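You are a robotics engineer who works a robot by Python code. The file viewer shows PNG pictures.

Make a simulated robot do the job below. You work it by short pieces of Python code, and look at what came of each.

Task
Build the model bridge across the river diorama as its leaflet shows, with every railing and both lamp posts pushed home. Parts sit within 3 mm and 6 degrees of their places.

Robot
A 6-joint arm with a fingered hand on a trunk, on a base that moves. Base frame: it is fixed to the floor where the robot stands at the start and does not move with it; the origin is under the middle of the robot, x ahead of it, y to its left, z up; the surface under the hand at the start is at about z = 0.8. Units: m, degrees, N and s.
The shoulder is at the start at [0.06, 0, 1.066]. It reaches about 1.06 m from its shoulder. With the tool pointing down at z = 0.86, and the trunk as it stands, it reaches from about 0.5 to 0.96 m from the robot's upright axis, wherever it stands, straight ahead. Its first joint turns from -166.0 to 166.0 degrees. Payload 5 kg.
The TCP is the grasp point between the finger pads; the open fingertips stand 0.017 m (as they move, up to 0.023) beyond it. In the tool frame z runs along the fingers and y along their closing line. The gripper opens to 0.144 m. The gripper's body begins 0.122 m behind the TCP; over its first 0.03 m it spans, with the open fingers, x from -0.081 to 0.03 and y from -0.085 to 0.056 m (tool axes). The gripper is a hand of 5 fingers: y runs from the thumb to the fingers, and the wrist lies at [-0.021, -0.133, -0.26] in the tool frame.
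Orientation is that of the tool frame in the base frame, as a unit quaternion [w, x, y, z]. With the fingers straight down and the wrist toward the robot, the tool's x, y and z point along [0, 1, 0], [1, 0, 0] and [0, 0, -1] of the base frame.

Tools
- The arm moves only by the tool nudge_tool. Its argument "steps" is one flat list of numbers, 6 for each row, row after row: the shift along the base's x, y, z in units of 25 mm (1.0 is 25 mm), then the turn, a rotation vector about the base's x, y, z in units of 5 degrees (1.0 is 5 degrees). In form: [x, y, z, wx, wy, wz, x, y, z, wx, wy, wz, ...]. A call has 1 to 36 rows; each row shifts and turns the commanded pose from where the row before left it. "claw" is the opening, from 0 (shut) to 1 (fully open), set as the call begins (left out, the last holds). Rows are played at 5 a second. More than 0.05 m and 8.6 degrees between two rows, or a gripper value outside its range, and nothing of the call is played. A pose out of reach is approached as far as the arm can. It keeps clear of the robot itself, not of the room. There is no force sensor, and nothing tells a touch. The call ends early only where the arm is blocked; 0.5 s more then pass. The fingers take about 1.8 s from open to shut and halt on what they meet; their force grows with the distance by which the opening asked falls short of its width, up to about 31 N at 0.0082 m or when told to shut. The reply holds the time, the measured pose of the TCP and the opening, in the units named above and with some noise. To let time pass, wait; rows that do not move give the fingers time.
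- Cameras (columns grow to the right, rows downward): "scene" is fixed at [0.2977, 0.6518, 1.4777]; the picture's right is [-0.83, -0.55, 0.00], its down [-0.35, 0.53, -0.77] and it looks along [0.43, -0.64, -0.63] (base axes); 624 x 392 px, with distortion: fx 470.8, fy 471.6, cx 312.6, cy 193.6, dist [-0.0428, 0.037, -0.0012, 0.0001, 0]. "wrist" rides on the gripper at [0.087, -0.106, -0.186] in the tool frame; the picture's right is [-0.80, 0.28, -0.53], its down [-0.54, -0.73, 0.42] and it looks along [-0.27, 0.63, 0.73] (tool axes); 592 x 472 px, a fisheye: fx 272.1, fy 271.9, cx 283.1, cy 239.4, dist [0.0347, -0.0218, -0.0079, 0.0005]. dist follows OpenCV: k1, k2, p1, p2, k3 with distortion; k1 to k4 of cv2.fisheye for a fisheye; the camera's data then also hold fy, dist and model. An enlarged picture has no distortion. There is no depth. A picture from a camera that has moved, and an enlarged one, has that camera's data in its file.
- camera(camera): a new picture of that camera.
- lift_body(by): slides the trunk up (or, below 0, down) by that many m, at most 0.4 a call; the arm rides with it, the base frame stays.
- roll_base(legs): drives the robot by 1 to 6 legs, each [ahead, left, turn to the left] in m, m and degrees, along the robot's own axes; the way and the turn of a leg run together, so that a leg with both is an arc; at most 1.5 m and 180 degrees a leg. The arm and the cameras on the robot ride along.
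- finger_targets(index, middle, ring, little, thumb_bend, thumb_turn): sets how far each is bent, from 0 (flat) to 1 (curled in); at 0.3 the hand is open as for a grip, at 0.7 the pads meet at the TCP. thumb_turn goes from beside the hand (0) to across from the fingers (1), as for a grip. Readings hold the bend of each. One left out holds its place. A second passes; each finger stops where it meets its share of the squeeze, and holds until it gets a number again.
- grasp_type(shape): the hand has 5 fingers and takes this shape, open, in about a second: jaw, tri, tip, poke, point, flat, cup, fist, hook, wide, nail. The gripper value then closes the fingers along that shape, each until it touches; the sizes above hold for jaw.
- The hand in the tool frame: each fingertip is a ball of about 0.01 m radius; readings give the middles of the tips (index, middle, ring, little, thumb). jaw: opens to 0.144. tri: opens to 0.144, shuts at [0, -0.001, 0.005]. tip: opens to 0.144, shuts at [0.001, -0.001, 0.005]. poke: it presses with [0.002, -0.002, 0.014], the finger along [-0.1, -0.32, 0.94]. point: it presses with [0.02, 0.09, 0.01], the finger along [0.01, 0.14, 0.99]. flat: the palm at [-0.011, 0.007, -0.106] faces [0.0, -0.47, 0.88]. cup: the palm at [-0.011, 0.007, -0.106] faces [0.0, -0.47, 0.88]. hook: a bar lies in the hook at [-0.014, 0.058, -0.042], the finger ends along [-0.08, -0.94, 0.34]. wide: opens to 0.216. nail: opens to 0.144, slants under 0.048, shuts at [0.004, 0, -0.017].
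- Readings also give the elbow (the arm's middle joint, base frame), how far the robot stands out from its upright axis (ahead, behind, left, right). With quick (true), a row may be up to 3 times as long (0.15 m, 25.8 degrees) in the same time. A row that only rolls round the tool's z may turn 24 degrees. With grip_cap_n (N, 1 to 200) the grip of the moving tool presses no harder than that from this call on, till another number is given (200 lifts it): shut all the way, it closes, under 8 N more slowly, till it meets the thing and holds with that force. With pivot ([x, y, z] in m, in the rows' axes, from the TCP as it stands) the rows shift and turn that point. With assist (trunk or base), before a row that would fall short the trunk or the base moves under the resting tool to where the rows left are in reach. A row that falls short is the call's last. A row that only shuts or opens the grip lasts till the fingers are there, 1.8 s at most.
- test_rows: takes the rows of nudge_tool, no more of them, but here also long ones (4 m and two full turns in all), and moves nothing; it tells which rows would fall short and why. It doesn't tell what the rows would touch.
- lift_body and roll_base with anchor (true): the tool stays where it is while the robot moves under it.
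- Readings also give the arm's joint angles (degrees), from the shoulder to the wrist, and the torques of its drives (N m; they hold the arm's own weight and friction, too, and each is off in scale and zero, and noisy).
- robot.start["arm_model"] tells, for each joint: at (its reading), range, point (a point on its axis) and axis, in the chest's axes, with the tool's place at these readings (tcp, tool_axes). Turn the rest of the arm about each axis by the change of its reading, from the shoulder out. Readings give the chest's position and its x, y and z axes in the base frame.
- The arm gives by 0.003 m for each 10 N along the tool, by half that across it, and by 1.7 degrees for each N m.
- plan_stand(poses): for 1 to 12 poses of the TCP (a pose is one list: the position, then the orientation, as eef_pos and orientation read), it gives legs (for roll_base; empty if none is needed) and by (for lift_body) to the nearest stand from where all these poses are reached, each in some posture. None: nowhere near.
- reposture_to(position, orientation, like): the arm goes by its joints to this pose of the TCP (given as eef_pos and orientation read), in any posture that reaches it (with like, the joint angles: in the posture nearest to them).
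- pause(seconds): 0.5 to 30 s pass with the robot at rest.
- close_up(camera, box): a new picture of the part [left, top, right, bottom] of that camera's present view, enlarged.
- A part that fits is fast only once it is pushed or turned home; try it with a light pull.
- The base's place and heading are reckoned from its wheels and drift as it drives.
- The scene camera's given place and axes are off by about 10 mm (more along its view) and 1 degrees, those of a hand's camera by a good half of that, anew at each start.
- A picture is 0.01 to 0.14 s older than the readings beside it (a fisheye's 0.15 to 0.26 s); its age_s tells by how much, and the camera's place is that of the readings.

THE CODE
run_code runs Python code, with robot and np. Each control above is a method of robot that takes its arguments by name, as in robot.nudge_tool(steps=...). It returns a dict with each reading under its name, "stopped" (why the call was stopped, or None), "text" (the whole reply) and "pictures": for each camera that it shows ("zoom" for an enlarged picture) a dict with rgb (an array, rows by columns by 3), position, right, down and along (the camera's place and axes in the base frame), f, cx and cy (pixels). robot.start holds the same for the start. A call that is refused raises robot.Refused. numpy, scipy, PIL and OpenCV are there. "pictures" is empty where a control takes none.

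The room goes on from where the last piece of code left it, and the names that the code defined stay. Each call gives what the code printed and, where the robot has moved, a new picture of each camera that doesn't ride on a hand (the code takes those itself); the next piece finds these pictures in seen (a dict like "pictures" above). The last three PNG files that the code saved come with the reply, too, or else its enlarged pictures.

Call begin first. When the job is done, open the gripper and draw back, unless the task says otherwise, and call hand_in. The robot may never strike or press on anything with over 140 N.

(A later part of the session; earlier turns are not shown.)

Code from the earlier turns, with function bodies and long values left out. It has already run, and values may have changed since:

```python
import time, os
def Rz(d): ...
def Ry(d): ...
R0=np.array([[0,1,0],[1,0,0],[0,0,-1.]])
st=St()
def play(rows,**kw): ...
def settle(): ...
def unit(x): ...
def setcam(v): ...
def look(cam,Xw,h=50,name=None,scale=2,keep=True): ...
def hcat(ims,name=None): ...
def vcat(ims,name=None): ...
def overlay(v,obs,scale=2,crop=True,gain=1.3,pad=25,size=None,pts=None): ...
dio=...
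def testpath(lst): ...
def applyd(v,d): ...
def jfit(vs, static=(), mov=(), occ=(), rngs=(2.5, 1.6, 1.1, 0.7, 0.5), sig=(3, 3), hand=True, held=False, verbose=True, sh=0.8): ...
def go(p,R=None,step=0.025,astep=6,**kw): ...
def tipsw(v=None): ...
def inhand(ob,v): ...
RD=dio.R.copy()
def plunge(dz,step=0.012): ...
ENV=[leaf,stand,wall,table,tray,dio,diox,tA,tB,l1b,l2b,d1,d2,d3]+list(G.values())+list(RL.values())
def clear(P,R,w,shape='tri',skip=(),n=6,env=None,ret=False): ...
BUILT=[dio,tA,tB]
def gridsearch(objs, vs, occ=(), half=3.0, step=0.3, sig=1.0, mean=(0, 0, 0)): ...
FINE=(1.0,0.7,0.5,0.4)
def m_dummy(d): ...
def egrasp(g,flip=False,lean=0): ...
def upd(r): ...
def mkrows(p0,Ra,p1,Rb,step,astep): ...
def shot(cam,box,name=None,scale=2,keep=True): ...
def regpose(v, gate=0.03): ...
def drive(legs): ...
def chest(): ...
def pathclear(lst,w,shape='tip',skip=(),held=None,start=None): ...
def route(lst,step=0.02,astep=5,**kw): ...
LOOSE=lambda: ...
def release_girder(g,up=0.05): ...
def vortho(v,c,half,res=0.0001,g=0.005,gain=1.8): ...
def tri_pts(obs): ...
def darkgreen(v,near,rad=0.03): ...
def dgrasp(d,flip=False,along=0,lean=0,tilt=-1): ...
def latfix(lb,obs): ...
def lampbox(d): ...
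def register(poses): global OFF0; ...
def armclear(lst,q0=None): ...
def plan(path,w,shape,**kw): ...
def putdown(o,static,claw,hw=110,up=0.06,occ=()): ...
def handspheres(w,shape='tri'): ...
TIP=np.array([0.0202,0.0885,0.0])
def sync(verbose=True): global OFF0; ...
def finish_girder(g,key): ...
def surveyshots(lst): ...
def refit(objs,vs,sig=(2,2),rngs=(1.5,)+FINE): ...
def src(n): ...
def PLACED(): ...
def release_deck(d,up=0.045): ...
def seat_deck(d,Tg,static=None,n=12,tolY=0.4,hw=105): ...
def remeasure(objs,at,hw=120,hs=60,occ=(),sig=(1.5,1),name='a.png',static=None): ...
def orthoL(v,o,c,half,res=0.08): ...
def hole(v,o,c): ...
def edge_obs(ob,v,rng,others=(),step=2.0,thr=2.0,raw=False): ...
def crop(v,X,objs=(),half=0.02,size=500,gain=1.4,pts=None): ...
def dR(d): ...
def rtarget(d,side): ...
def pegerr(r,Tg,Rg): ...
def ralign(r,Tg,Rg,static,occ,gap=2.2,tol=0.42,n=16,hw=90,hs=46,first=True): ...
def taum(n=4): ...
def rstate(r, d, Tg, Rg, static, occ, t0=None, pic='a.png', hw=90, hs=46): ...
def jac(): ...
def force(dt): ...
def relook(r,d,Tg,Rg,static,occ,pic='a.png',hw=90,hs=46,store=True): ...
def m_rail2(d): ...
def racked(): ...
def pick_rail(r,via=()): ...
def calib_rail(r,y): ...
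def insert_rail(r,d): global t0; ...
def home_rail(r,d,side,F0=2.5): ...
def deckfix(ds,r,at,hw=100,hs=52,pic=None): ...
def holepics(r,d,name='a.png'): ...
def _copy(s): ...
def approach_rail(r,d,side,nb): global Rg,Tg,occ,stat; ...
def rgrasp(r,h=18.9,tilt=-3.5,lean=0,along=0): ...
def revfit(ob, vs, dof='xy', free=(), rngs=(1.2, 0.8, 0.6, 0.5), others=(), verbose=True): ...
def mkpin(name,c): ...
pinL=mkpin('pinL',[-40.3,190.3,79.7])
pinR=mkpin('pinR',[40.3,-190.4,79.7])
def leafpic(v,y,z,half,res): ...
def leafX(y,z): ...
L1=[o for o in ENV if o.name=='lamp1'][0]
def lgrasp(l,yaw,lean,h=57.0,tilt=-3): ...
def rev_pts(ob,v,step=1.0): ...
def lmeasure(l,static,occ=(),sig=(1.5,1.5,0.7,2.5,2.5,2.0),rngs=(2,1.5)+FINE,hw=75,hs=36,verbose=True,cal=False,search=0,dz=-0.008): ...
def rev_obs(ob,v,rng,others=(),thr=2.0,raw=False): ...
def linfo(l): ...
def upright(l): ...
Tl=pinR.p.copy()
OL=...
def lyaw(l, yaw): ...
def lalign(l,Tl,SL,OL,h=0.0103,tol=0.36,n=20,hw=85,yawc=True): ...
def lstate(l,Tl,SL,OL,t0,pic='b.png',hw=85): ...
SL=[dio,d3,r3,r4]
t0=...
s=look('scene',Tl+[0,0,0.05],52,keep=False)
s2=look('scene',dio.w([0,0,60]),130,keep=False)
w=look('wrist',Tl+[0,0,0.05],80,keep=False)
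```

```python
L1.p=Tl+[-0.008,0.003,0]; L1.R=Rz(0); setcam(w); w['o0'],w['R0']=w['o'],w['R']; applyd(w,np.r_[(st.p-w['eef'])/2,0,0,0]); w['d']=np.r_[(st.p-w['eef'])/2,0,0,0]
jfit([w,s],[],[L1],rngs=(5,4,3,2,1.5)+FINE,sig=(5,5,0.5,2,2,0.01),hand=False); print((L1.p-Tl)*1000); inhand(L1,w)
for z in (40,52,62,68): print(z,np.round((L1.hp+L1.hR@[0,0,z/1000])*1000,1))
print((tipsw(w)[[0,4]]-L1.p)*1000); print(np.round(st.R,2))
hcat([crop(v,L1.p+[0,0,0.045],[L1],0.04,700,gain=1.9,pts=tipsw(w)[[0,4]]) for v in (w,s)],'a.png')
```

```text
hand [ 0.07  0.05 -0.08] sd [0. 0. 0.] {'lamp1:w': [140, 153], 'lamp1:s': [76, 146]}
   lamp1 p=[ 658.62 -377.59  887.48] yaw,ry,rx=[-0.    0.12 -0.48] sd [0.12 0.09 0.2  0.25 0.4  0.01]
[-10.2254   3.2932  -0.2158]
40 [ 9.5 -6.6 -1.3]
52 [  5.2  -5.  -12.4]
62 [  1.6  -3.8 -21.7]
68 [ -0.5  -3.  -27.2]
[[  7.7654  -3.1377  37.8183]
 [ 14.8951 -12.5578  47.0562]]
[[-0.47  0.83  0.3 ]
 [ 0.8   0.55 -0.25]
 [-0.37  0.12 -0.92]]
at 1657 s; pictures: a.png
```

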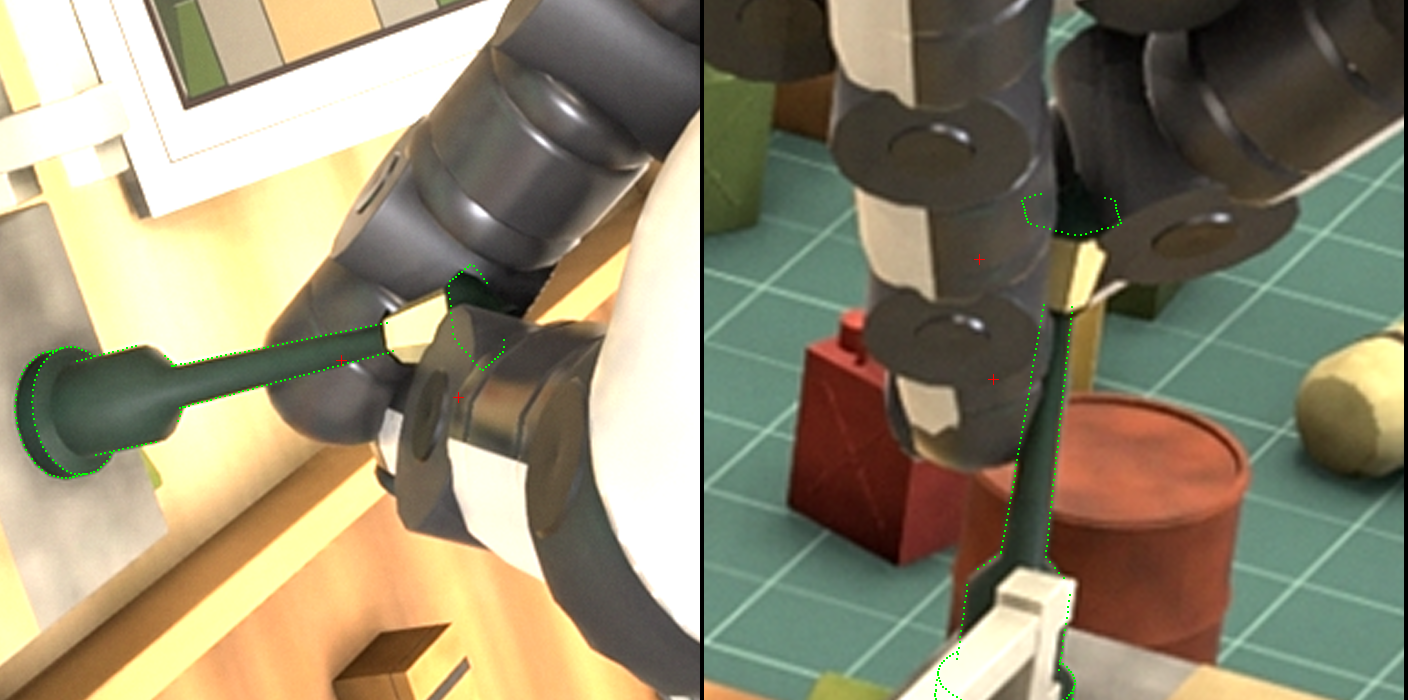

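```python
play([[0]*6]*3,claw=0,grip_cap_n=4); print(st.tips[[0,4]].tolist(),force(taum(1)-t0))
go(st.tp+[0,0,0.003],step=0.0015); print(st.tips[[0,4]].tolist(),force(taum(1)-t0))
xh=unit(st.R[:,0]*[1,1,0])
go(st.tp-xh*0.001,claw=0.03); play([[0]*6]*2); print(st.tips[[0,4]].tolist(),force(taum(1)-t0))
s=look('scene',Tl+[-0.01,0,0.045],40,keep=False); w=look('wrist',Tl+[-0.01,0,0.045],70,keep=False)
hcat([crop(v,L1.p+[0,0,0.04],[L1],0.045,700,gain=1.5,pts=tipsw(w)[[0,4]]) for v in (w,s)],'a.png')
```

```text
[[0.0027, -0.0004, 0.0038], [-0.0117, -0.0033, 0.0012]] [-0.1  2.6 -5.5]
[[0.004, -0.0003, 0.0044], [-0.0116, -0.0042, 0.0006]] [ 0.   3.1 -1.3]
[[0.0024, 0.012, 0.0054], [-0.0013, -0.0134, 0.0041]] [-0.8  0.6  0.3]
Traceback (most recent call last):
  File "code183", line 6, in <module>
    hcat([crop(v,L1.p+[0,0,0.04],[L1],0.045,700,gain=1.5,pts=tipsw(w)[[0,4]]) for v in (w,s)],'a.png')
                                                             ~~~~~^^^
  File "code28", line 70, in tipsw
    return v['P']+v['tips']@v['RT'].T
           ~^^^^^
KeyError: 'P'
at 1662 s; pictures: scene, 2819_zoom.png, 2820_zoom.png
```

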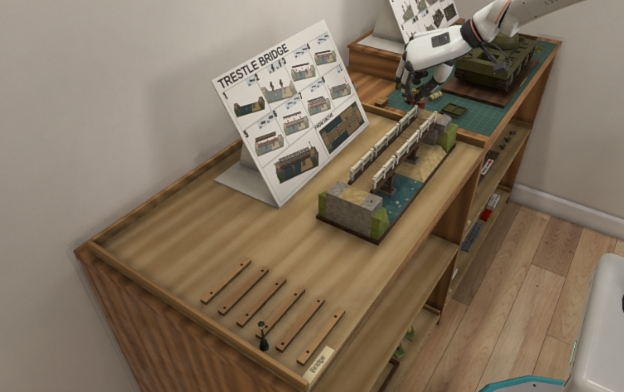

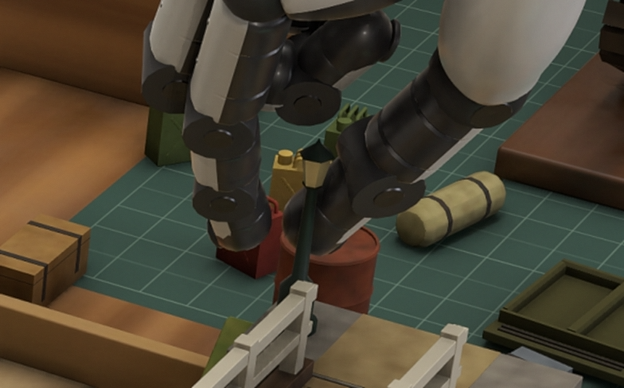

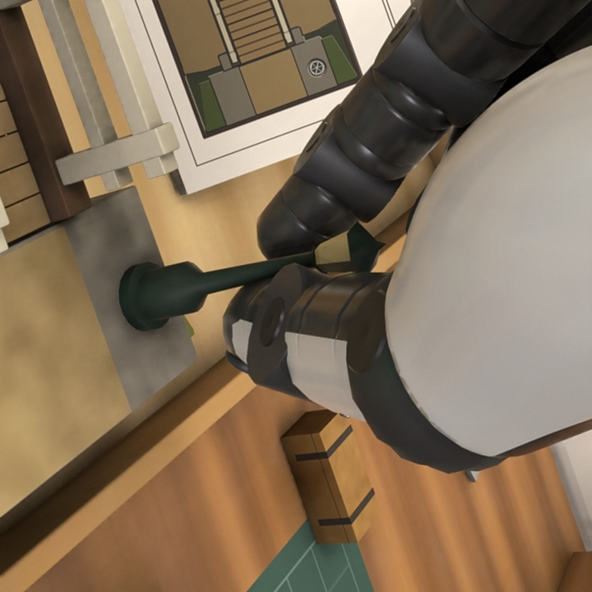

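```python
go(st.tp-xh*0.010,step=0.002); play([[0]*6]*3,claw=0.22); go(st.tp-xh*0.006+[0,0,0.02],step=0.004); go(st.tp+[0,0,0.05],step=0.012); settle(); sync()
# move all built parts with the diorama
def movedio(p,R):
    global RD
    Q=R@dio.R.T; p0=dio.p.copy()
    for o in set(BUILT+[pinL,pinR]+[o for o in ENV if o.name=='diox']):
        o.p=p+Q@(o.p-p0); o.R=Q@o.R
    RD=dio.R.copy()
D0=(dio.p.copy(),dio.R.copy()); LOC0={o.name:((o.p-dio.p)@dio.R,dio.R.T@o.R) for o in BUILT}
yaw=-np.degrees(0.0102/0.39); piv=dio.w([-10,200,0]); Q=Rz(yaw); movedio(piv+Q@(dio.p-piv)+[0,0.002,0],Q@dio.R); print(dio,(pinR.p-L1.p)*1000)
SS=[look('scene',dio.w([0,y,50]),60,keep=False) for y in (180,60,-60,-170)]
tmp=dio.copy(); oc=[o for o in BUILT if o is not dio]; jfit(SS,[],[tmp],oc,(4,3,2,1.5)+FINE,sig=(3,3,0.005,0.005,0.005,1)); movedio(tmp.p,Rz(tmp.ypr()[0])); print(dio,(dio.p-D0[0])*1000,(pinR.p-L1.p)*1000)
vcat([hcat([overlay(v,BUILT,crop=False,scale=1.3) for v in SS[:2]],'b.png'),hcat([overlay(v,BUILT,crop=False,scale=1.3) for v in SS[2:]],'b.png')],'a.png'); os.remove('b.png')
```

```text
sync: cmd - my target [-1.1 -1.1 -0. ]
dio p=[ 622.21 -189.03  808.  ] yaw,ry,rx=[-1.18  0.    0.  ] [ 0.0082 -2.5328  0.2158]
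hand [0. 0. 0.] sd [0.8 0.8 0.8] {'dio:s': [944, 1139]}
   dio p=[ 621.28 -185.84  808.  ] yaw,ry,rx=[-0.89  0.   -0.  ] sd [0.03 0.05 0.   0.   0.   0.01]
dio p=[ 621.28 -185.84  808.  ] yaw,ry,rx=[-0.89  0.    0.  ] [-6.1708  4.9652  0.    ] [0.0598 0.8457 0.2158]
at 1668 s; pictures: scene, a.png
```

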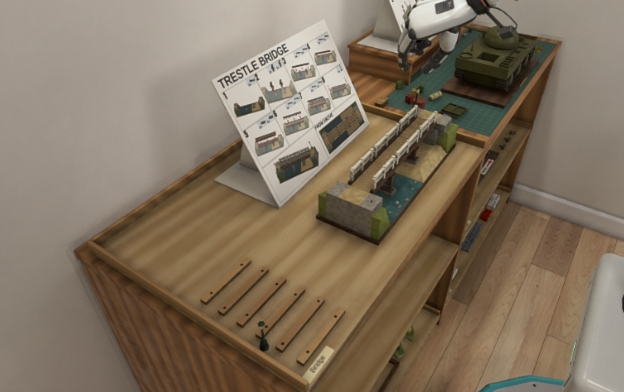

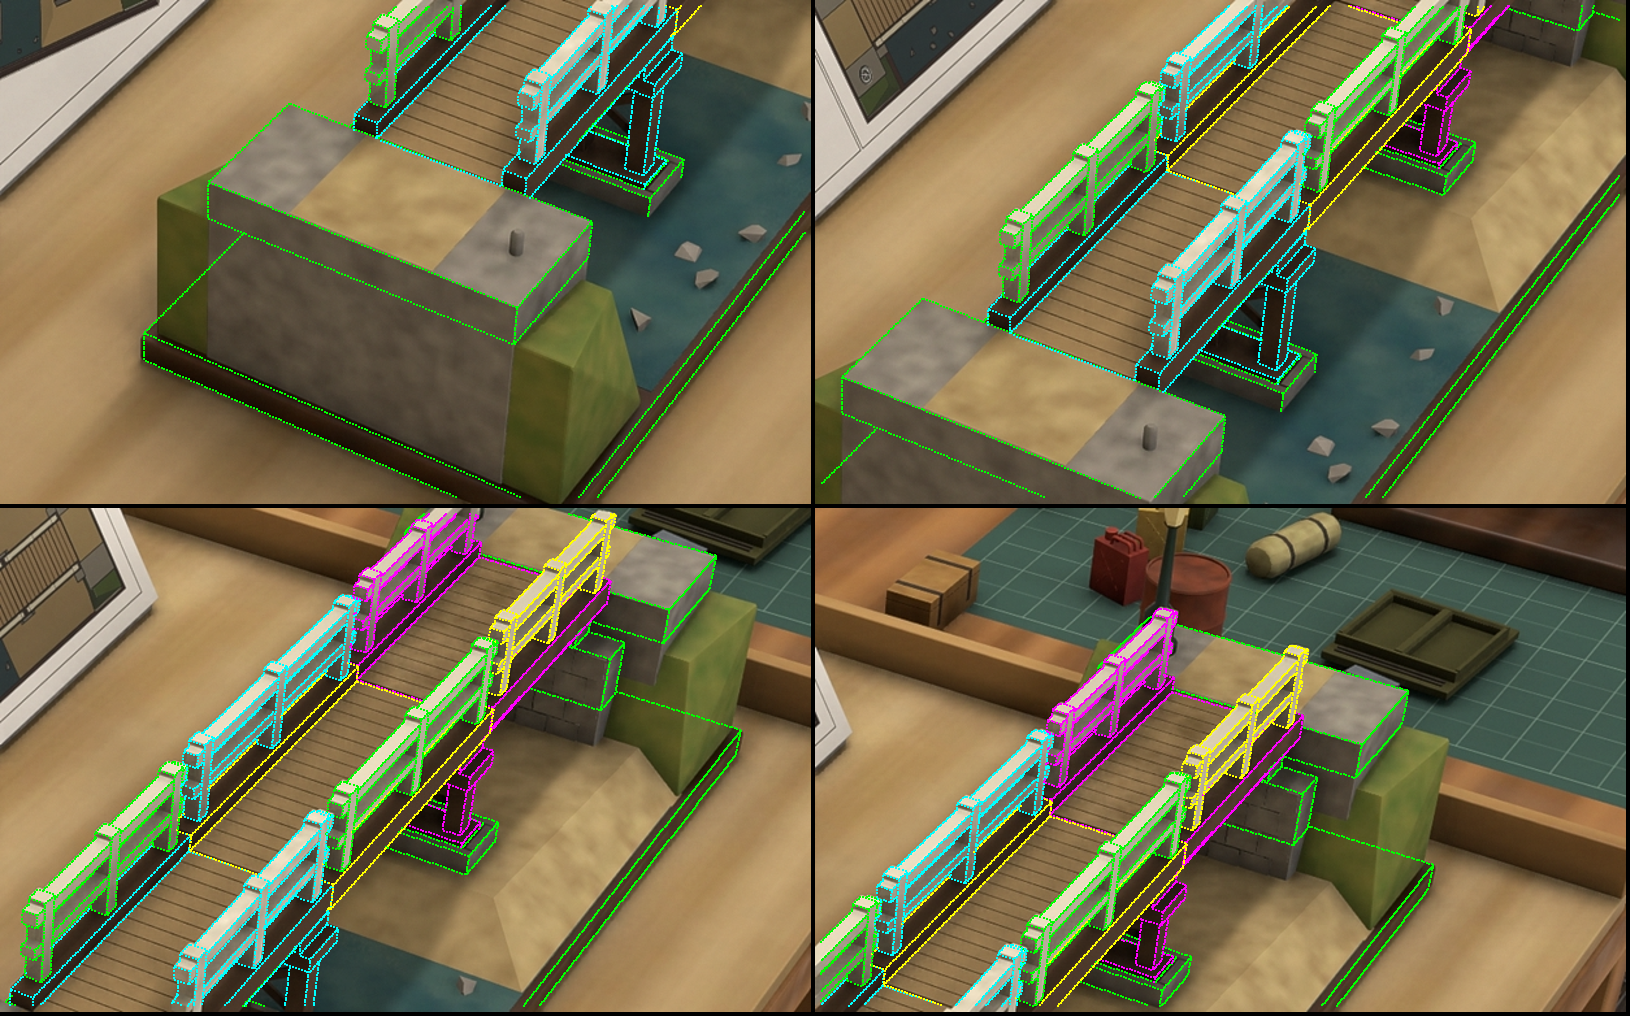

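```python
L1.p=pinR.p.copy(); L1.R=RD.copy(); BUILT.append(L1)
def pointpose(c,yaw,lean=6):
    R=Rz(yaw)@Ry(-lean)@R0; return np.array(c)-R@TIP,R
print([o.bx().round(0).tolist() for o in ENV if o.name=='diox'])
cA=dio.w([0,211.2+10.3+6,26]); cB=dio.w([-74-10.3-6,-135,14.5]); cC=dio.w([-74-10.3-6,120,14.5])
for c,yaw in ((cA,-90),(cA,-75),(cB,0),(cB,-15),(cC,0),(cC,15)):
    P_,R_=pointpose(c,yaw); pth=[((0.62,-0.1,1.05),R0),(P_*[1,1,0]+[0,0,1.02],R_),(P_,R_)]
    print(yaw,np.round(P_,3),clear(P_,R_,0.02,'point',n=4),armclear(pth)[-1],testpath(pth)[:120].split('\n')[0])
```

```text
[[[-72.0, 163.0, 0.0, 72.0, 211.0, 56.0], [-72.0, -211.0, 0.0, 72.0, -163.0, 56.0], [-62.0, 165.0, 0.0, 62.0, 211.0, 66.0], [-62.0, -211.0, 0.0, 62.0, -165.0, 66.0], [-62.0, -165.0, 0.0, 62.0, -40.0, 24.0], [-42.0, 188.0, 79.0, -38.0, 193.0, 89.0], [38.0, -193.0, 79.0, 42.0, -188.0, 89.0]]]
-90 [0.605 0.13  0.825] [(5.7, 'index', 'diox'), (10.9, 'index', 'dio'), (15.8, 'index', 'table'), (62.7, 'index', 'g3')] ((287, 'leaflet'), 0.0, [-29, 41, 89, -65, 92, 109]) every row is in reach
-75 [0.582 0.121 0.825] [(5.7, 'index', 'diox'), (10.9, 'index', 'dio'), (15.8, 'index', 'table'), (62.3, 'index', 'g4')] ((315, 'leaflet'), 0.0, [-30, 33, 103, -68, 78, 111]) every row is in reach
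0 [ 0.441 -0.34   0.813] [(4.3, 'index', 'table'), (6.1, 'index', 'dio'), (17.5, 'index', 'diox'), (58.9, 'ring', 'tray')] ((442, 'leaflet'), 0.0, [58, 22, 125, 69, 42, -138]) every row is in reach
-15 [ 0.439 -0.316  0.813] [(4.3, 'index', 'table'), (6.1, 'index', 'dio'), (17.6, 'index', 'diox'), (69.4, 'index', 'd3')] ((445, 'leaflet'), 0.0, [53, 16, 135, 96, 30, -142]) every row is in reach
0 [ 0.445 -0.085  0.813] [(4.3, 'index', 'table'), (6.1, 'index', 'dio'), (36.4, 'index', 'diox'), (68.9, 'index', 'd2')] ((413, 'leaflet'), 24.0, [26, 5, 147, 97, 22, -131]) would fall short: row 7, 8, 9 (row 7: joint 3 at its end (1 is at the shoulder); short by 0.033 m and 0.0 degrees; no cl
15 [ 0.453 -0.107  0.813] [(4.3, 'index', 'table'), (6.0, 'index', 'dio'), (36.3, 'index', 'diox'), (67.4, 'index', 'd2')] ((422, 'leaflet'), 0.0, [34, 8, 146, 89, 37, -150]) every row is in reach
at 1668 s; pictures: scene
```

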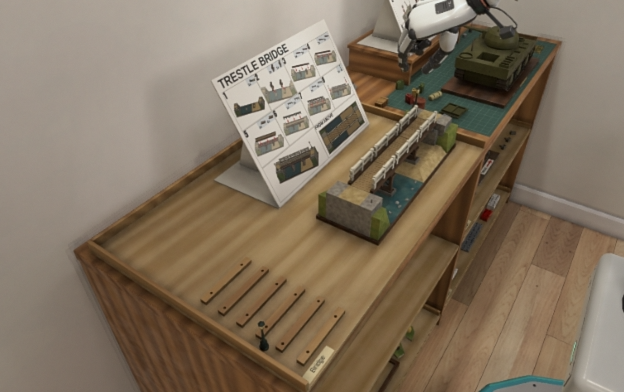

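```python
path=[(st.tp+[0,0,0.03],st.tR),((0.64,-0.15,1.05),Rz(10)@R0),((0.62,0.08,1.03),Rz(-30)@R0)]
if plan(path,0.03,'tip'):
    route(path); play([[0]*6]*2,claw=0.22,grip_cap_n=200); upd(robot.grasp_type(shape='point')); settle(); sync(); print(st.tips[[0,4]].tolist())
    cA=dio.w([-8,211.2+10.3+6,28]); PA,RA=pointpose(cA,-90.9); path=[(PA+[0,0.01,0.13],RA),(PA+[0,0.005,0.05],RA),(PA,RA)]
    if plan(path,0.02,'point'):
        route(path,step=0.015,astep=5); settle(); print((tipsw()[0]-dio.p)@RD*1000)
        w=look('wrist',cA,70,keep=False); s=look('scene',cA,60,keep=False); hcat([overlay(v,[dio],crop=False,scale=1.3,pts=tipsw()[:1]) for v in (w,s)],'a.png')
```

```text
hand [(44.3, 'nailT', 'lamp1'), (52.0, 'nailT', 'lamp1'), (96.7, 'nailI', 'r1')]
arm [((349, 'leaflet'), 0.0, [43, 29, 79, 33, 57, -121]), ((352, 'leaflet'), 0.0, [23, 9, 100, 16, 50, -63]), ((372, 'leaflet'), 0.0, [-16, 4, 109, -51, 54, 53])]
every row is in reach
sync: cmd - my target [ 0.4  2.5 -0. ]
[[0.0201, 0.0897, -0.0001], [0.0245, 0.0428, -0.0383]]
hand [(72.2, 'index', 'dio'), (10.5, 'index', 'dio'), (5.7, 'index', 'diox')]
arm [((352, 'leaflet'), 0.0, [-30, 31, 85, -71, 108, 95]), ((316, 'leaflet'), 0.0, [-29, 36, 89, -67, 98, 105]), ((292, 'leaflet'), 0.0, [-29, 40, 90, -65, 92, 110])]
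every row is in reach
[ -3.3647 227.4833  31.0701]
at 1686 s; pictures: scene, a.png
```

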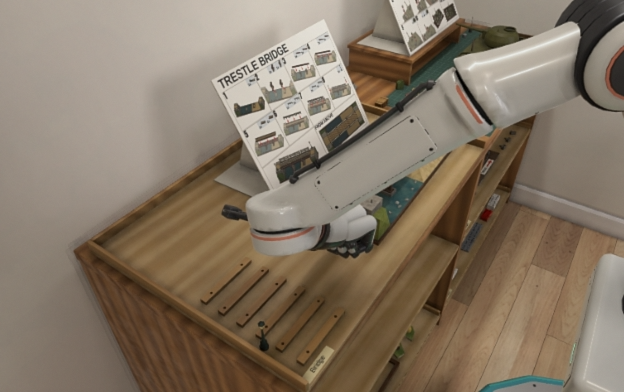

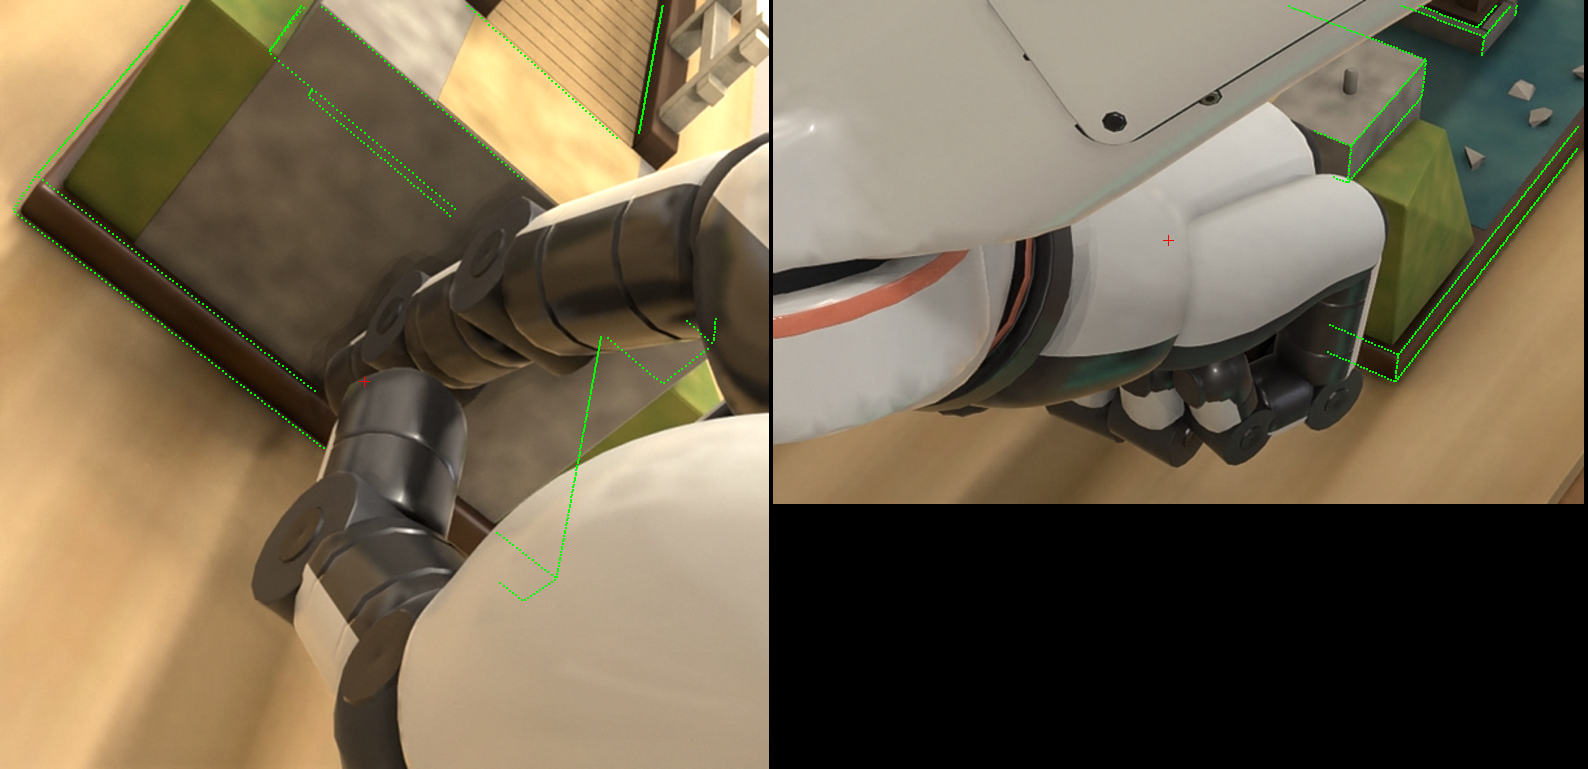

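```python
def diofit(ys=(180,60,-60,-170),rngs=(3,2,1.5)+FINE,x=0):
    global SS
    SS=[look('scene',dio.w([x,y,40]),60,keep=False) for y in ys]; tmp=dio.copy(); oc=[o for o in BUILT if o is not dio]
    tmp.p=tmp.p+gridsearch([tmp],SS,oc,3.0,0.3,sig=4)*[1,1,0]/1000
    f=jfit(SS,[],[tmp],oc,rngs[2:],sig=(3,3,0.005,0.005,0.005,1),verbose=False); movedio(tmp.p,Rz(tmp.ypr()[0]))
    E=np.array([dio.w([0,y,0])-(D0[0]+D0[1]@[0,y/1000,0]) for y in (200,-200)])*1000
    print('ends off',np.round(E[:,:2],2).tolist(),'yaw',round(dio.ypr()[0]-0.32,2),f['q']); return E
E=diofit(x=-50); t0=taum(2)
go(st.tp+[0,-0.005,0],step=0.0015); print(force(taum(1)-t0),st.tips[0]); E=diofit(x=-50)
for i in range(8):
    need=E[:,1].mean()
    if need<0.6: break
    go(st.tp+[0,-np.clip(need*0.7,1.2,2.5)/1000,0],step=0.001); F=force(taum(1)-t0); print(F,st.tips[0]); E=diofit(x=-50)
    if np.linalg.norm(F)>14: break
hcat([overlay(v,[dio],crop=False,scale=1.3) for v in (SS[0],SS[3])],'a.png')
```

```text
ends off [[-1.97, 4.88], [-10.43, 4.92]] yaw -1.22 {'dio:s': [687, 1252]}
[-0.3 -0.7 -0.2] [0.0197 0.0886 0.0001]
ends off [[-1.97, 4.86], [-10.43, 4.9]] yaw -1.22 {'dio:s': [703, 1234]}
[ 1.4 -4.  -1. ] [0.0192 0.087  0.    ]
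ends off [[-1.97, 4.85], [-10.43, 4.89]] yaw -1.22 {'dio:s': [699, 1228]}
[ 0.8 -5.5  0.9] [0.0197 0.0915 0.    ]
ends off [[-2.2, 2.51], [-11.88, 2.57]] yaw -1.39 {'dio:s': [550, 1181]}
[-0.6 -5.3 -1.5] [0.0196 0.0891 0.0002]
ends off [[-0.75, -0.63], [-10.25, -0.57]] yaw -1.36 {'dio:s': [670, 1118]}
at 1693 s; pictures: scene, a.png
```

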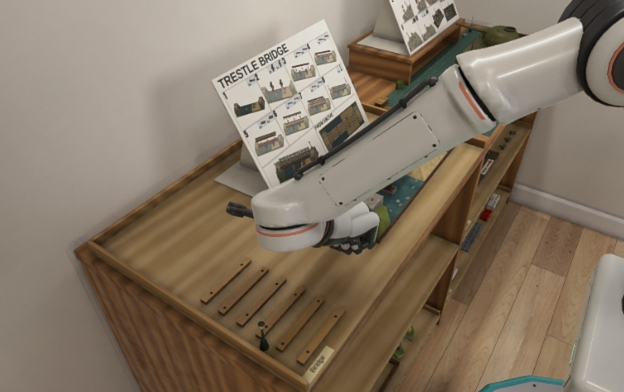

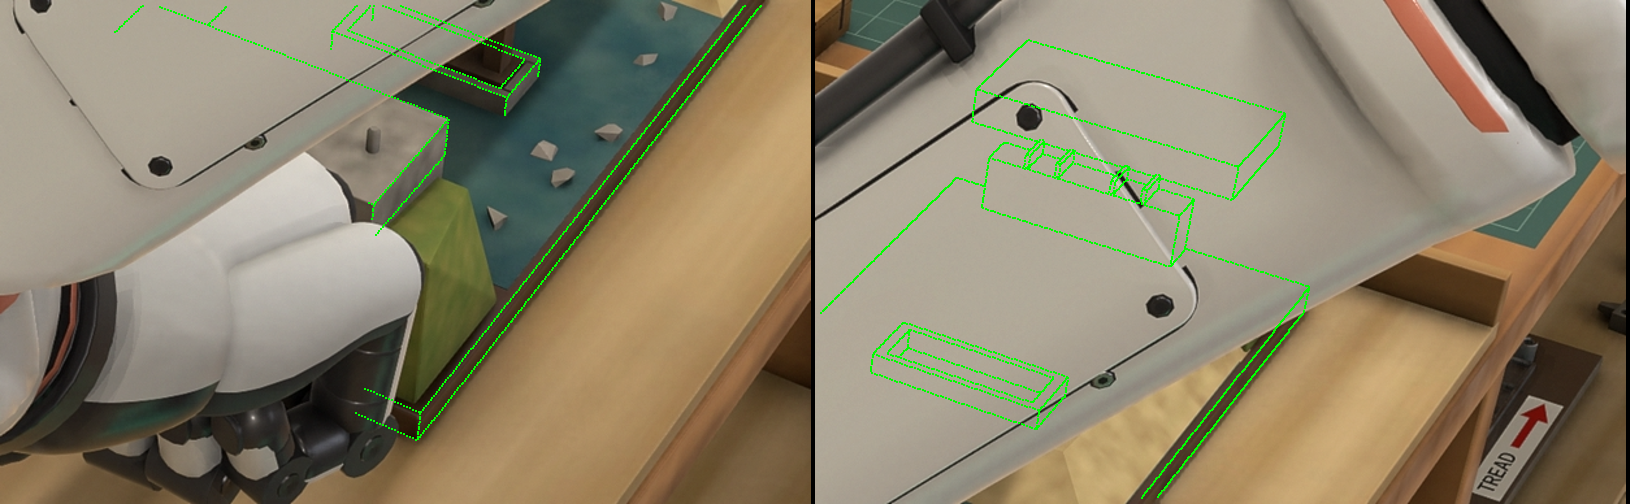

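```python
go(st.tp+[0,0.015,0],step=0.004); go(st.tp+[0,0.01,0.17],step=0.02); settle()
cB=dio.w([-74-10.3-7,-110,15.5]); PB,RB=pointpose(cB,0)
path=[((0.56,0.02,1.03),Rz(-40)@R0),((0.50,-0.26,1.03),RB),(PB+[-0.01,0,0.10],RB),(PB+[-0.005,0,0.03],RB),(PB,RB)]
if plan(path,0.02,'point'):
    route(path[:3],step=0.02,astep=5); settle(); sync(); route(path[3:4],step=0.012); settle(); print((tipsw()[0]-dio.p)@RD*1000); route(path[4:],step=0.006); settle(); print((tipsw()[0]-dio.p)@RD*1000)
    E=diofit(); s=look('scene',cB,60,keep=False); overlay(s,[dio],crop=False,scale=1.6,pts=tipsw()[:1]).save('a.png')
```

```text
hand [(93.7, 'index', 'r1'), (97.4, 'index', 'r1'), (54.5, 'index', 'r4'), (29.8, 'index', 'diox'), (7.3, 'index', 'dio')]
arm [((380, 'leaflet'), 0.0, [-12, -5, 119, -55, 57, 59]), ((436, 'leaflet'), 0.0, [45, -4, 120, 35, 48, -88]), ((497, 'leaflet'), 0.0, [58, 7, 126, 51, 47, -119]), ((460, 'leaflet'), 0.0, [58, 16, 128, 65, 42, -133]), ((442, 'leaflet'), 0.0, [57, 20, 127, 71, 41, -139])]
every row is in reach
sync: cmd - my target [-0.5 -1.1  0.1]
[ -95.7495 -109.1553   45.8673]
[ -91.2658 -108.8624   15.9656]
ends off [[-0.77, -0.54], [-10.21, -0.48]] yaw -1.36 {'dio:s': [976, 1135]}
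at 1712 s; pictures: scene, a.png
```

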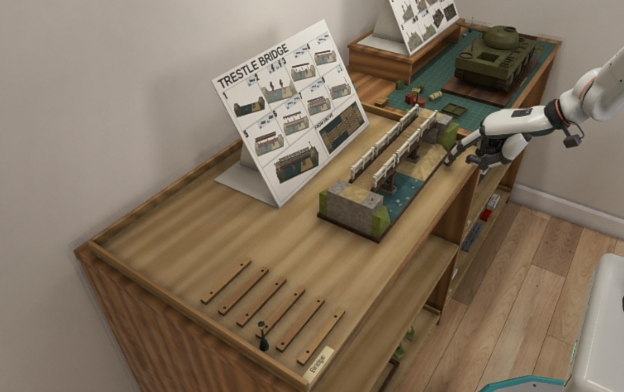

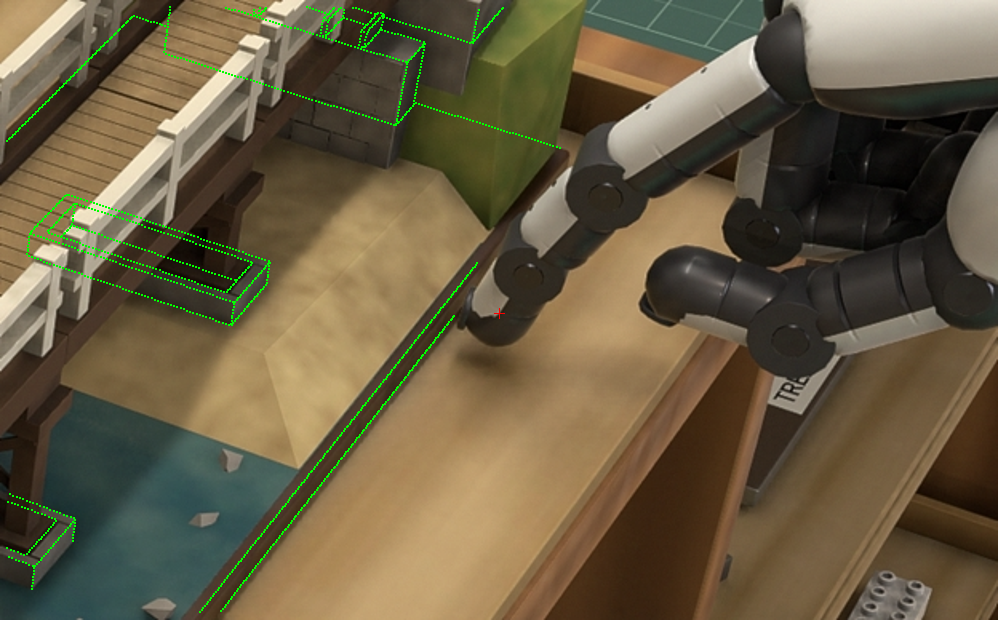

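```python
go(st.tp+[0,0,-0.003],step=0.002); t0=taum(2); go(st.tp+[0.005,0,0],step=0.0015); print(force(taum(1)-t0)); E=diofit()
for i in range(12):
    need=-(E[0,0]*0.22+E[1,0]*0.78)
    if need<0.6: break
    go(st.tp+[np.clip(need*0.6,1.1,2.2)/1000,0,0],step=0.001); F=force(taum(1)-t0); print(F,np.round((tipsw()[0]-dio.p)@RD*1000,1)); E=diofit()
    if np.linalg.norm(F)>14: break
s=look('scene',dio.w([0,0,50]),130,keep=False); overlay(s,[dio],crop=False,scale=2).save('a.png')
```

```text
[-0.7  0.2  1. ]
ends off [[-0.77, -0.54], [-10.19, -0.48]] yaw -1.35 {'dio:s': [947, 1111]}
[ 0.7 -0.2 -0. ] [ -85.6 -108.1   13. ]
ends off [[-0.77, -0.55], [-10.18, -0.49]] yaw -1.35 {'dio:s': [952, 1102]}
[ 4.2 -1.1 -0.5] [ -85.5 -108.9   14.3]
ends off [[-0.76, -0.55], [-10.16, -0.49]] yaw -1.35 {'dio:s': [963, 1102]}
[ 4.1 -0.2  0.6] [ -80.6 -107.9   14.8]
ends off [[0.26, -0.9], [-6.48, -0.88]] yaw -0.97 {'dio:s': [636, 1113]}
[ 5.6  0.7 -1.1] [ -82.5 -106.9   14.5]
ends off [[0.36, -0.86], [-5.93, -0.85]] yaw -0.9 {'dio:s': [663, 1097]}
[ 1.2  0.2 -0. ] [ -76.9 -107.4   15.4]
ends off [[1.34, -0.63], [-4.45, -0.62]] yaw -0.83 {'dio:s': [521, 1069]}
[-1.1  0.1  1.5] [ -77.6 -109.    15. ]
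ends off [[1.35, -0.59], [-4.22, -0.59]] yaw -0.8 {'dio:s': [555, 1107]}
[1.4 0.6 0.7] [ -79.  -107.4   11.7]
ends off [[1.43, -0.66], [-4.28, -0.65]] yaw -0.82 {'dio:s': [566, 1100]}
[3.4 1.  1.5] [ -77.9 -107.4   13. ]
ends off [[1.41, -0.64], [-4.31, -0.63]] yaw -0.82 {'dio:s': [556, 1098]}
[ 2.3 -0.3  1.4] [ -71.4 -106.8   13.7]
ends off [[2.7, -0.5], [-0.44, -0.5]] yaw -0.45 {'dio:s': [464, 1164]}
at 1728 s; pictures: scene, a.png
```

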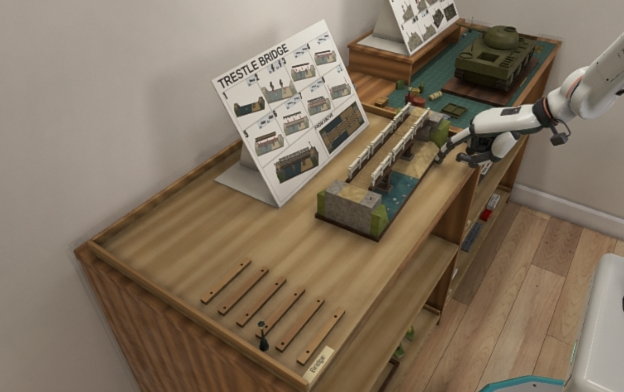

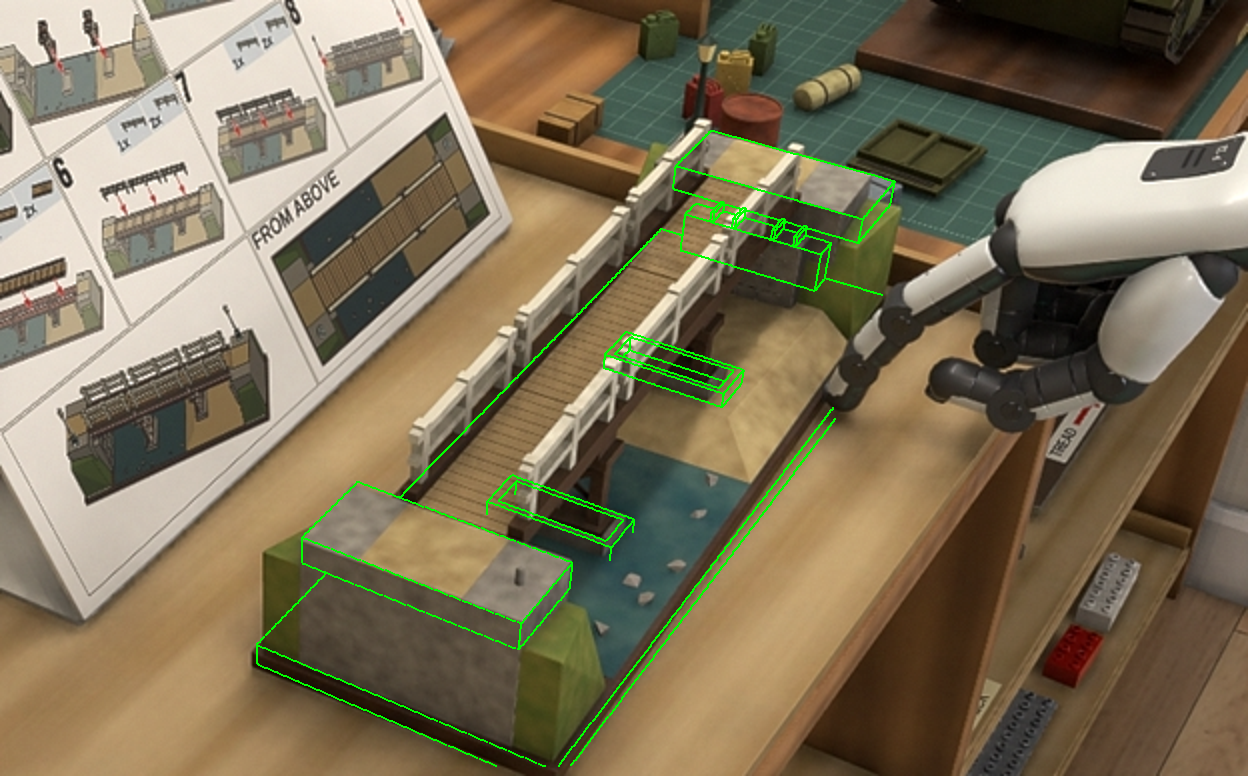

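```python
go(st.tp+[-0.012,0,0.002],step=0.003); go(st.tp+[-0.01,0,0.04],step=0.012); settle()
def diofit(ys=(180,60,-60,-170),x=0,half=4.0,dy=(-0.6,-0.3,0,0.3,0.6),pic=None):
    global SS
    SS=[look('scene',dio.w([x,y,40]),60,keep=False) for y in ys]; best=None; p0,R0_=dio.p.copy(),dio.R.copy()
    for a in dy:
        movedio(p0,Rz(a)@R0_); oc=[o for o in BUILT if o is not dio]
        t=gridsearch([dio],SS,oc,half,half/8,sig=20); movedio(p0+t*[1,1,0]/1000,Rz(a)@R0_); tmp=dio.copy()
        f=jfit(SS,[],[tmp],oc,(1.5,)+FINE,sig=(3,3,0.005,0.005,0.005,1),verbose=False); q=f['q']['dio:s']
        if best is None or q[0]>best[0]: best=(q[0],q[1],tmp.p.copy(),tmp.ypr()[0])
    movedio(best[2],Rz(best[3])); E=np.array([dio.w([0,y,0])-(D0[0]+D0[1]@[0,y/1000,0]) for y in (200,-200)])*1000
    print('ends off',np.round(E[:,:2],2).tolist(),'yaw',round(dio.ypr()[0]-0.32,2),best[:2])
    if pic: overlay(look('scene',dio.w([0,0,50]),130,keep=False),[dio],crop=False,scale=2).save(pic)
    return E
piv=dio.w([0,200,0]); Q=Rz(1.2); movedio(piv+Q@(dio.p-piv),Q@dio.R)
E=diofit(half=6,dy=(-0.9,-0.45,0,0.45,0.9),pic='a.png')
```

```text
ends off [[2.46, 0.16], [11.56, 0.32]] yaw 1.3 (1168, 1339)
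at 1732 s; pictures: scene, a.png
```

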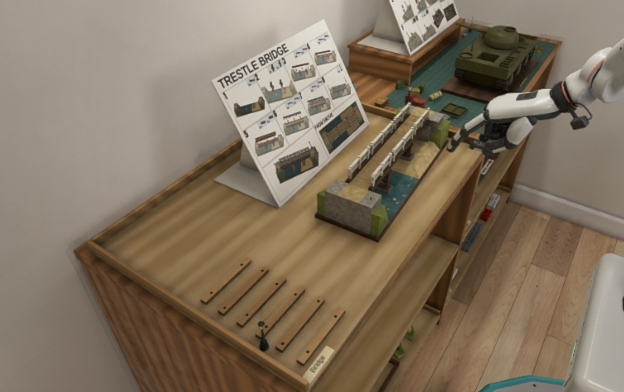

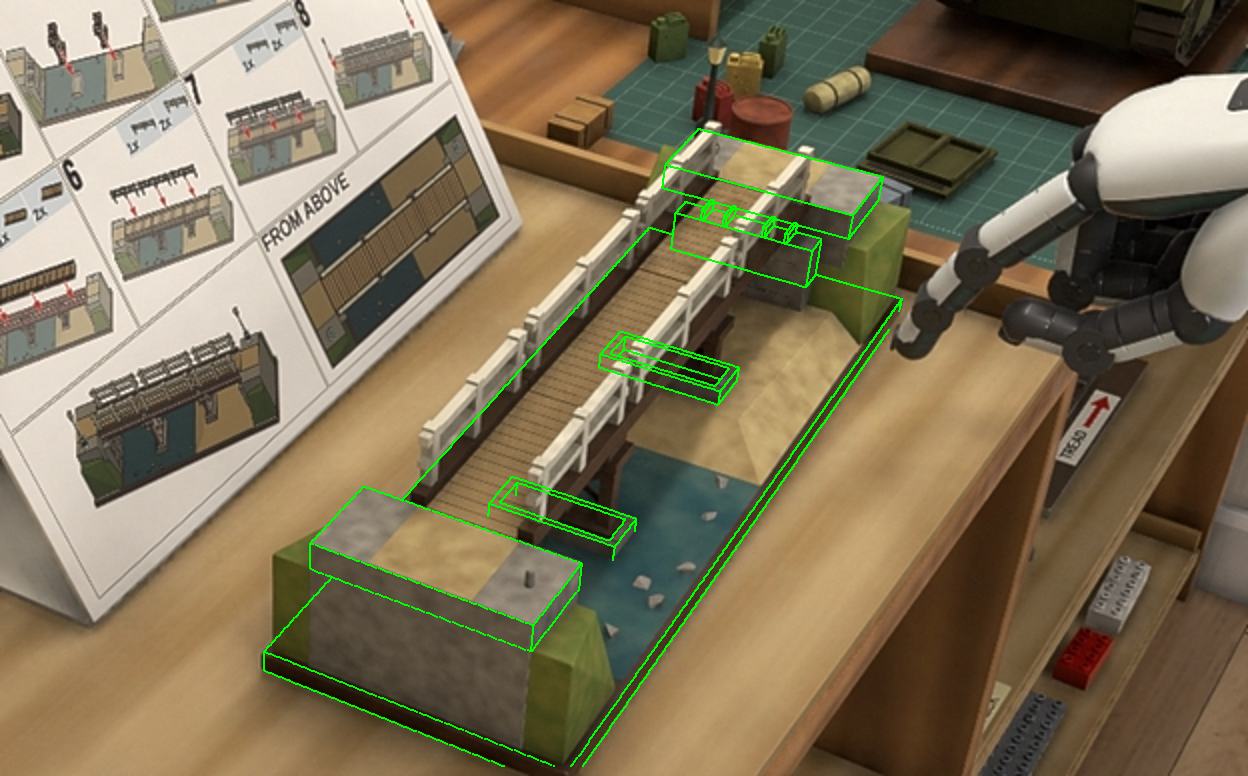

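```python
cD=dio.w([-30,-190,79.7+10.3]); PD,RDg=pointpose(cD,0,lean=2); print(clear(PD,RDg,0.02,'point',n=5))
path=[(st.tp+[0,0,0.08],st.tR),(PD+[0,0,0.06],RDg),(PD+[0,0,0.006],RDg)]
if plan(path,0.02,'point'):
    route(path,step=0.015); settle(); sync(); t0=taum(2); print((tipsw()[0]-dio.p)@RD*1000)
    go(st.tp+[0,0,-0.006],step=0.002)
    for i in range(6):
        F=force(taum(1)-t0); print(F,np.round((tipsw()[0]-dio.p)@RD*1000,1),st.tips[0])
        if -F[2]>7: break
        go(st.tp+[0,0,-0.0018],step=0.002)
    s=look('scene',cD,50,keep=False); overlay(s,[dio],crop=False,scale=1.6,pts=tipsw()[:1]).save('a.png')
```

```text
[(0.0, 'index', 'dio'), (13.7, 'index', 'diox'), (16.8, 'index', 'd3'), (20.0, 'index', 'r4'), (21.1, 'index', 'g6')]
hand [(54.5, 'index', 'diox'), (29.6, 'index', 'r4'), (6.0, 'index', 'dio')]
arm [((498, 'leaflet'), 0.0, [57, 5, 125, 49, 47, -114]), ((434, 'leaflet'), 0.0, [53, 20, 100, 33, 51, -96]), ((407, 'leaflet'), 0.0, [53, 24, 103, 40, 46, -102])]
every row is in reach
sync: cmd - my target [-1.3  0.2 -0.2]
[ -29.3151 -189.4422   97.4997]
[-0.4  0.3  0.6] [ -29.8 -186.9   92.2] [ 0.0201  0.089  -0.0001]
[-0.4  0.4  0.4] [ -30.8 -187.8   91. ] [ 0.0201  0.089  -0.0001]
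[ 0.1  0.2 -1.7] [ -30.9 -187.7   88.8] [ 0.0201  0.089  -0.0001]
[-0.1  0.6 -3. ] [ -30.3 -188.4   86.3] [0.0193 0.0893 0.0008]
[ 0.2  0.3 -4.7] [ -30.1 -187.5   88.2] [0.0203 0.0895 0.0002]
[ 0.6  0.1 -6.6] [ -30.  -187.7   88.1] [0.0203 0.0895 0.0002]
at 1746 s; pictures: scene, a.png
```

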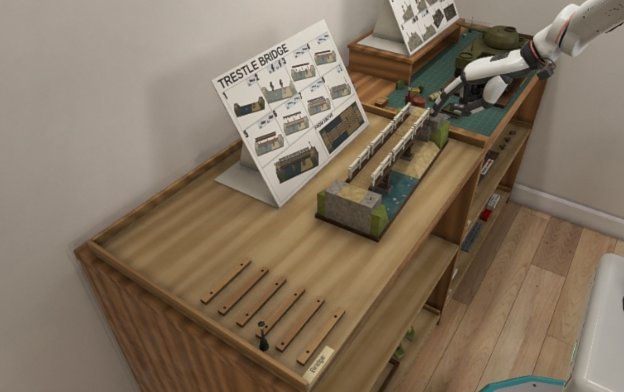

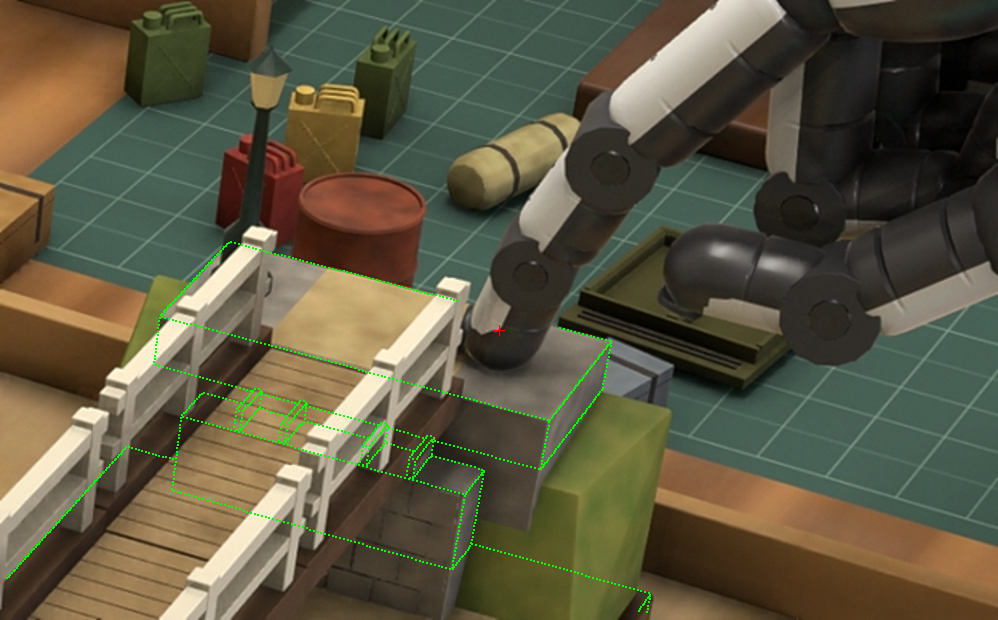

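```python
import inspect
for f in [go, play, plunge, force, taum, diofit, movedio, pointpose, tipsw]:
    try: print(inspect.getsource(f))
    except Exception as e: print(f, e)
print(st())
```

```text
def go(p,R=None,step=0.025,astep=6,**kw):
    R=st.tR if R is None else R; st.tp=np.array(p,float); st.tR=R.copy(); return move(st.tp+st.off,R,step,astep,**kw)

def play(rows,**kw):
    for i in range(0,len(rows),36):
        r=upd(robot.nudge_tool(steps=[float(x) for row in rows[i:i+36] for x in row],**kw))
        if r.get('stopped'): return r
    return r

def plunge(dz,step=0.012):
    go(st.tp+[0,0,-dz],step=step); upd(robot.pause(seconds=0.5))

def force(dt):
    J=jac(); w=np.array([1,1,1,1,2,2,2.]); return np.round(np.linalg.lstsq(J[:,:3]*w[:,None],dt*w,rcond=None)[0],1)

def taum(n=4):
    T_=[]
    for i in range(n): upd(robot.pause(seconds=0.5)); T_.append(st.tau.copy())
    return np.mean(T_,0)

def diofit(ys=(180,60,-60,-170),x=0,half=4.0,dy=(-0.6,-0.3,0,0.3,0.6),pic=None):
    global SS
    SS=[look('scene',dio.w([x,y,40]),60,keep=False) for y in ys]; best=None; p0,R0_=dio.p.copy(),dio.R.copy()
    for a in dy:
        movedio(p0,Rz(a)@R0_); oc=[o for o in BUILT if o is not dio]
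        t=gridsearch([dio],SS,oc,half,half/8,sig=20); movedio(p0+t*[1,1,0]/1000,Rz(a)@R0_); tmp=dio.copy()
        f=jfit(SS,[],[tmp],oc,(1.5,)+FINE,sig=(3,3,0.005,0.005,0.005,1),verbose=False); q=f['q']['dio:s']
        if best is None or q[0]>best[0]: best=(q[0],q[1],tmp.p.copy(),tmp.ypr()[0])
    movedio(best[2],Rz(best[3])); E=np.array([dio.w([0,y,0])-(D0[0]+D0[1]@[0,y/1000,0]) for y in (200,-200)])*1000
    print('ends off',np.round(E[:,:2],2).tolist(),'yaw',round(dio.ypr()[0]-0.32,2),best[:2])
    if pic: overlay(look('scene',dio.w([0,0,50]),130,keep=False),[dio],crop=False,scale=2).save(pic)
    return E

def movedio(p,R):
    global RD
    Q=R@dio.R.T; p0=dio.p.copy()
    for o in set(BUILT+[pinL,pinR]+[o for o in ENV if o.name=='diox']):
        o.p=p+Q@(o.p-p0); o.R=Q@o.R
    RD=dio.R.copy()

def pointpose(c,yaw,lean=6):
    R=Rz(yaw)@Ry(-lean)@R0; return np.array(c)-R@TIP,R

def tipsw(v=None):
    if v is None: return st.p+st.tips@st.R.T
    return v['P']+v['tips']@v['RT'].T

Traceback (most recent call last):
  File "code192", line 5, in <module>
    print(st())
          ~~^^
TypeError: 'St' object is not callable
at 1746 s; pictures: none, as the robot has not moved
```

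```python
print(st.p, st.tp, st.off, tipsw()[0], dio.loc(tipsw()[0]) if hasattr(dio,'loc') else None)
print('F',force(taum(2)-t0))
go(st.tp+[-0.004,0,0],step=0.001)
print('F',force(taum(2)-t0), tipsw()[0])
E=diofit(half=6,dy=(-0.9,-0.6,-0.3,0,0.3),pic='a.png')
```

```text
[ 0.5223 -0.4038  0.8871] [ 0.5201 -0.4013  0.8839] [0. 0. 0.] [ 0.6107 -0.3803  0.8949] None
F [ 1.1 -0.4 -8.3]
F [-3.9 -0.3 -7.3] [ 0.6089 -0.379   0.8953]
ends off [[2.49, -0.75], [11.53, 1.25]] yaw 1.3 (1116, 1297)
at 1749 s; pictures: scene, a.png
```

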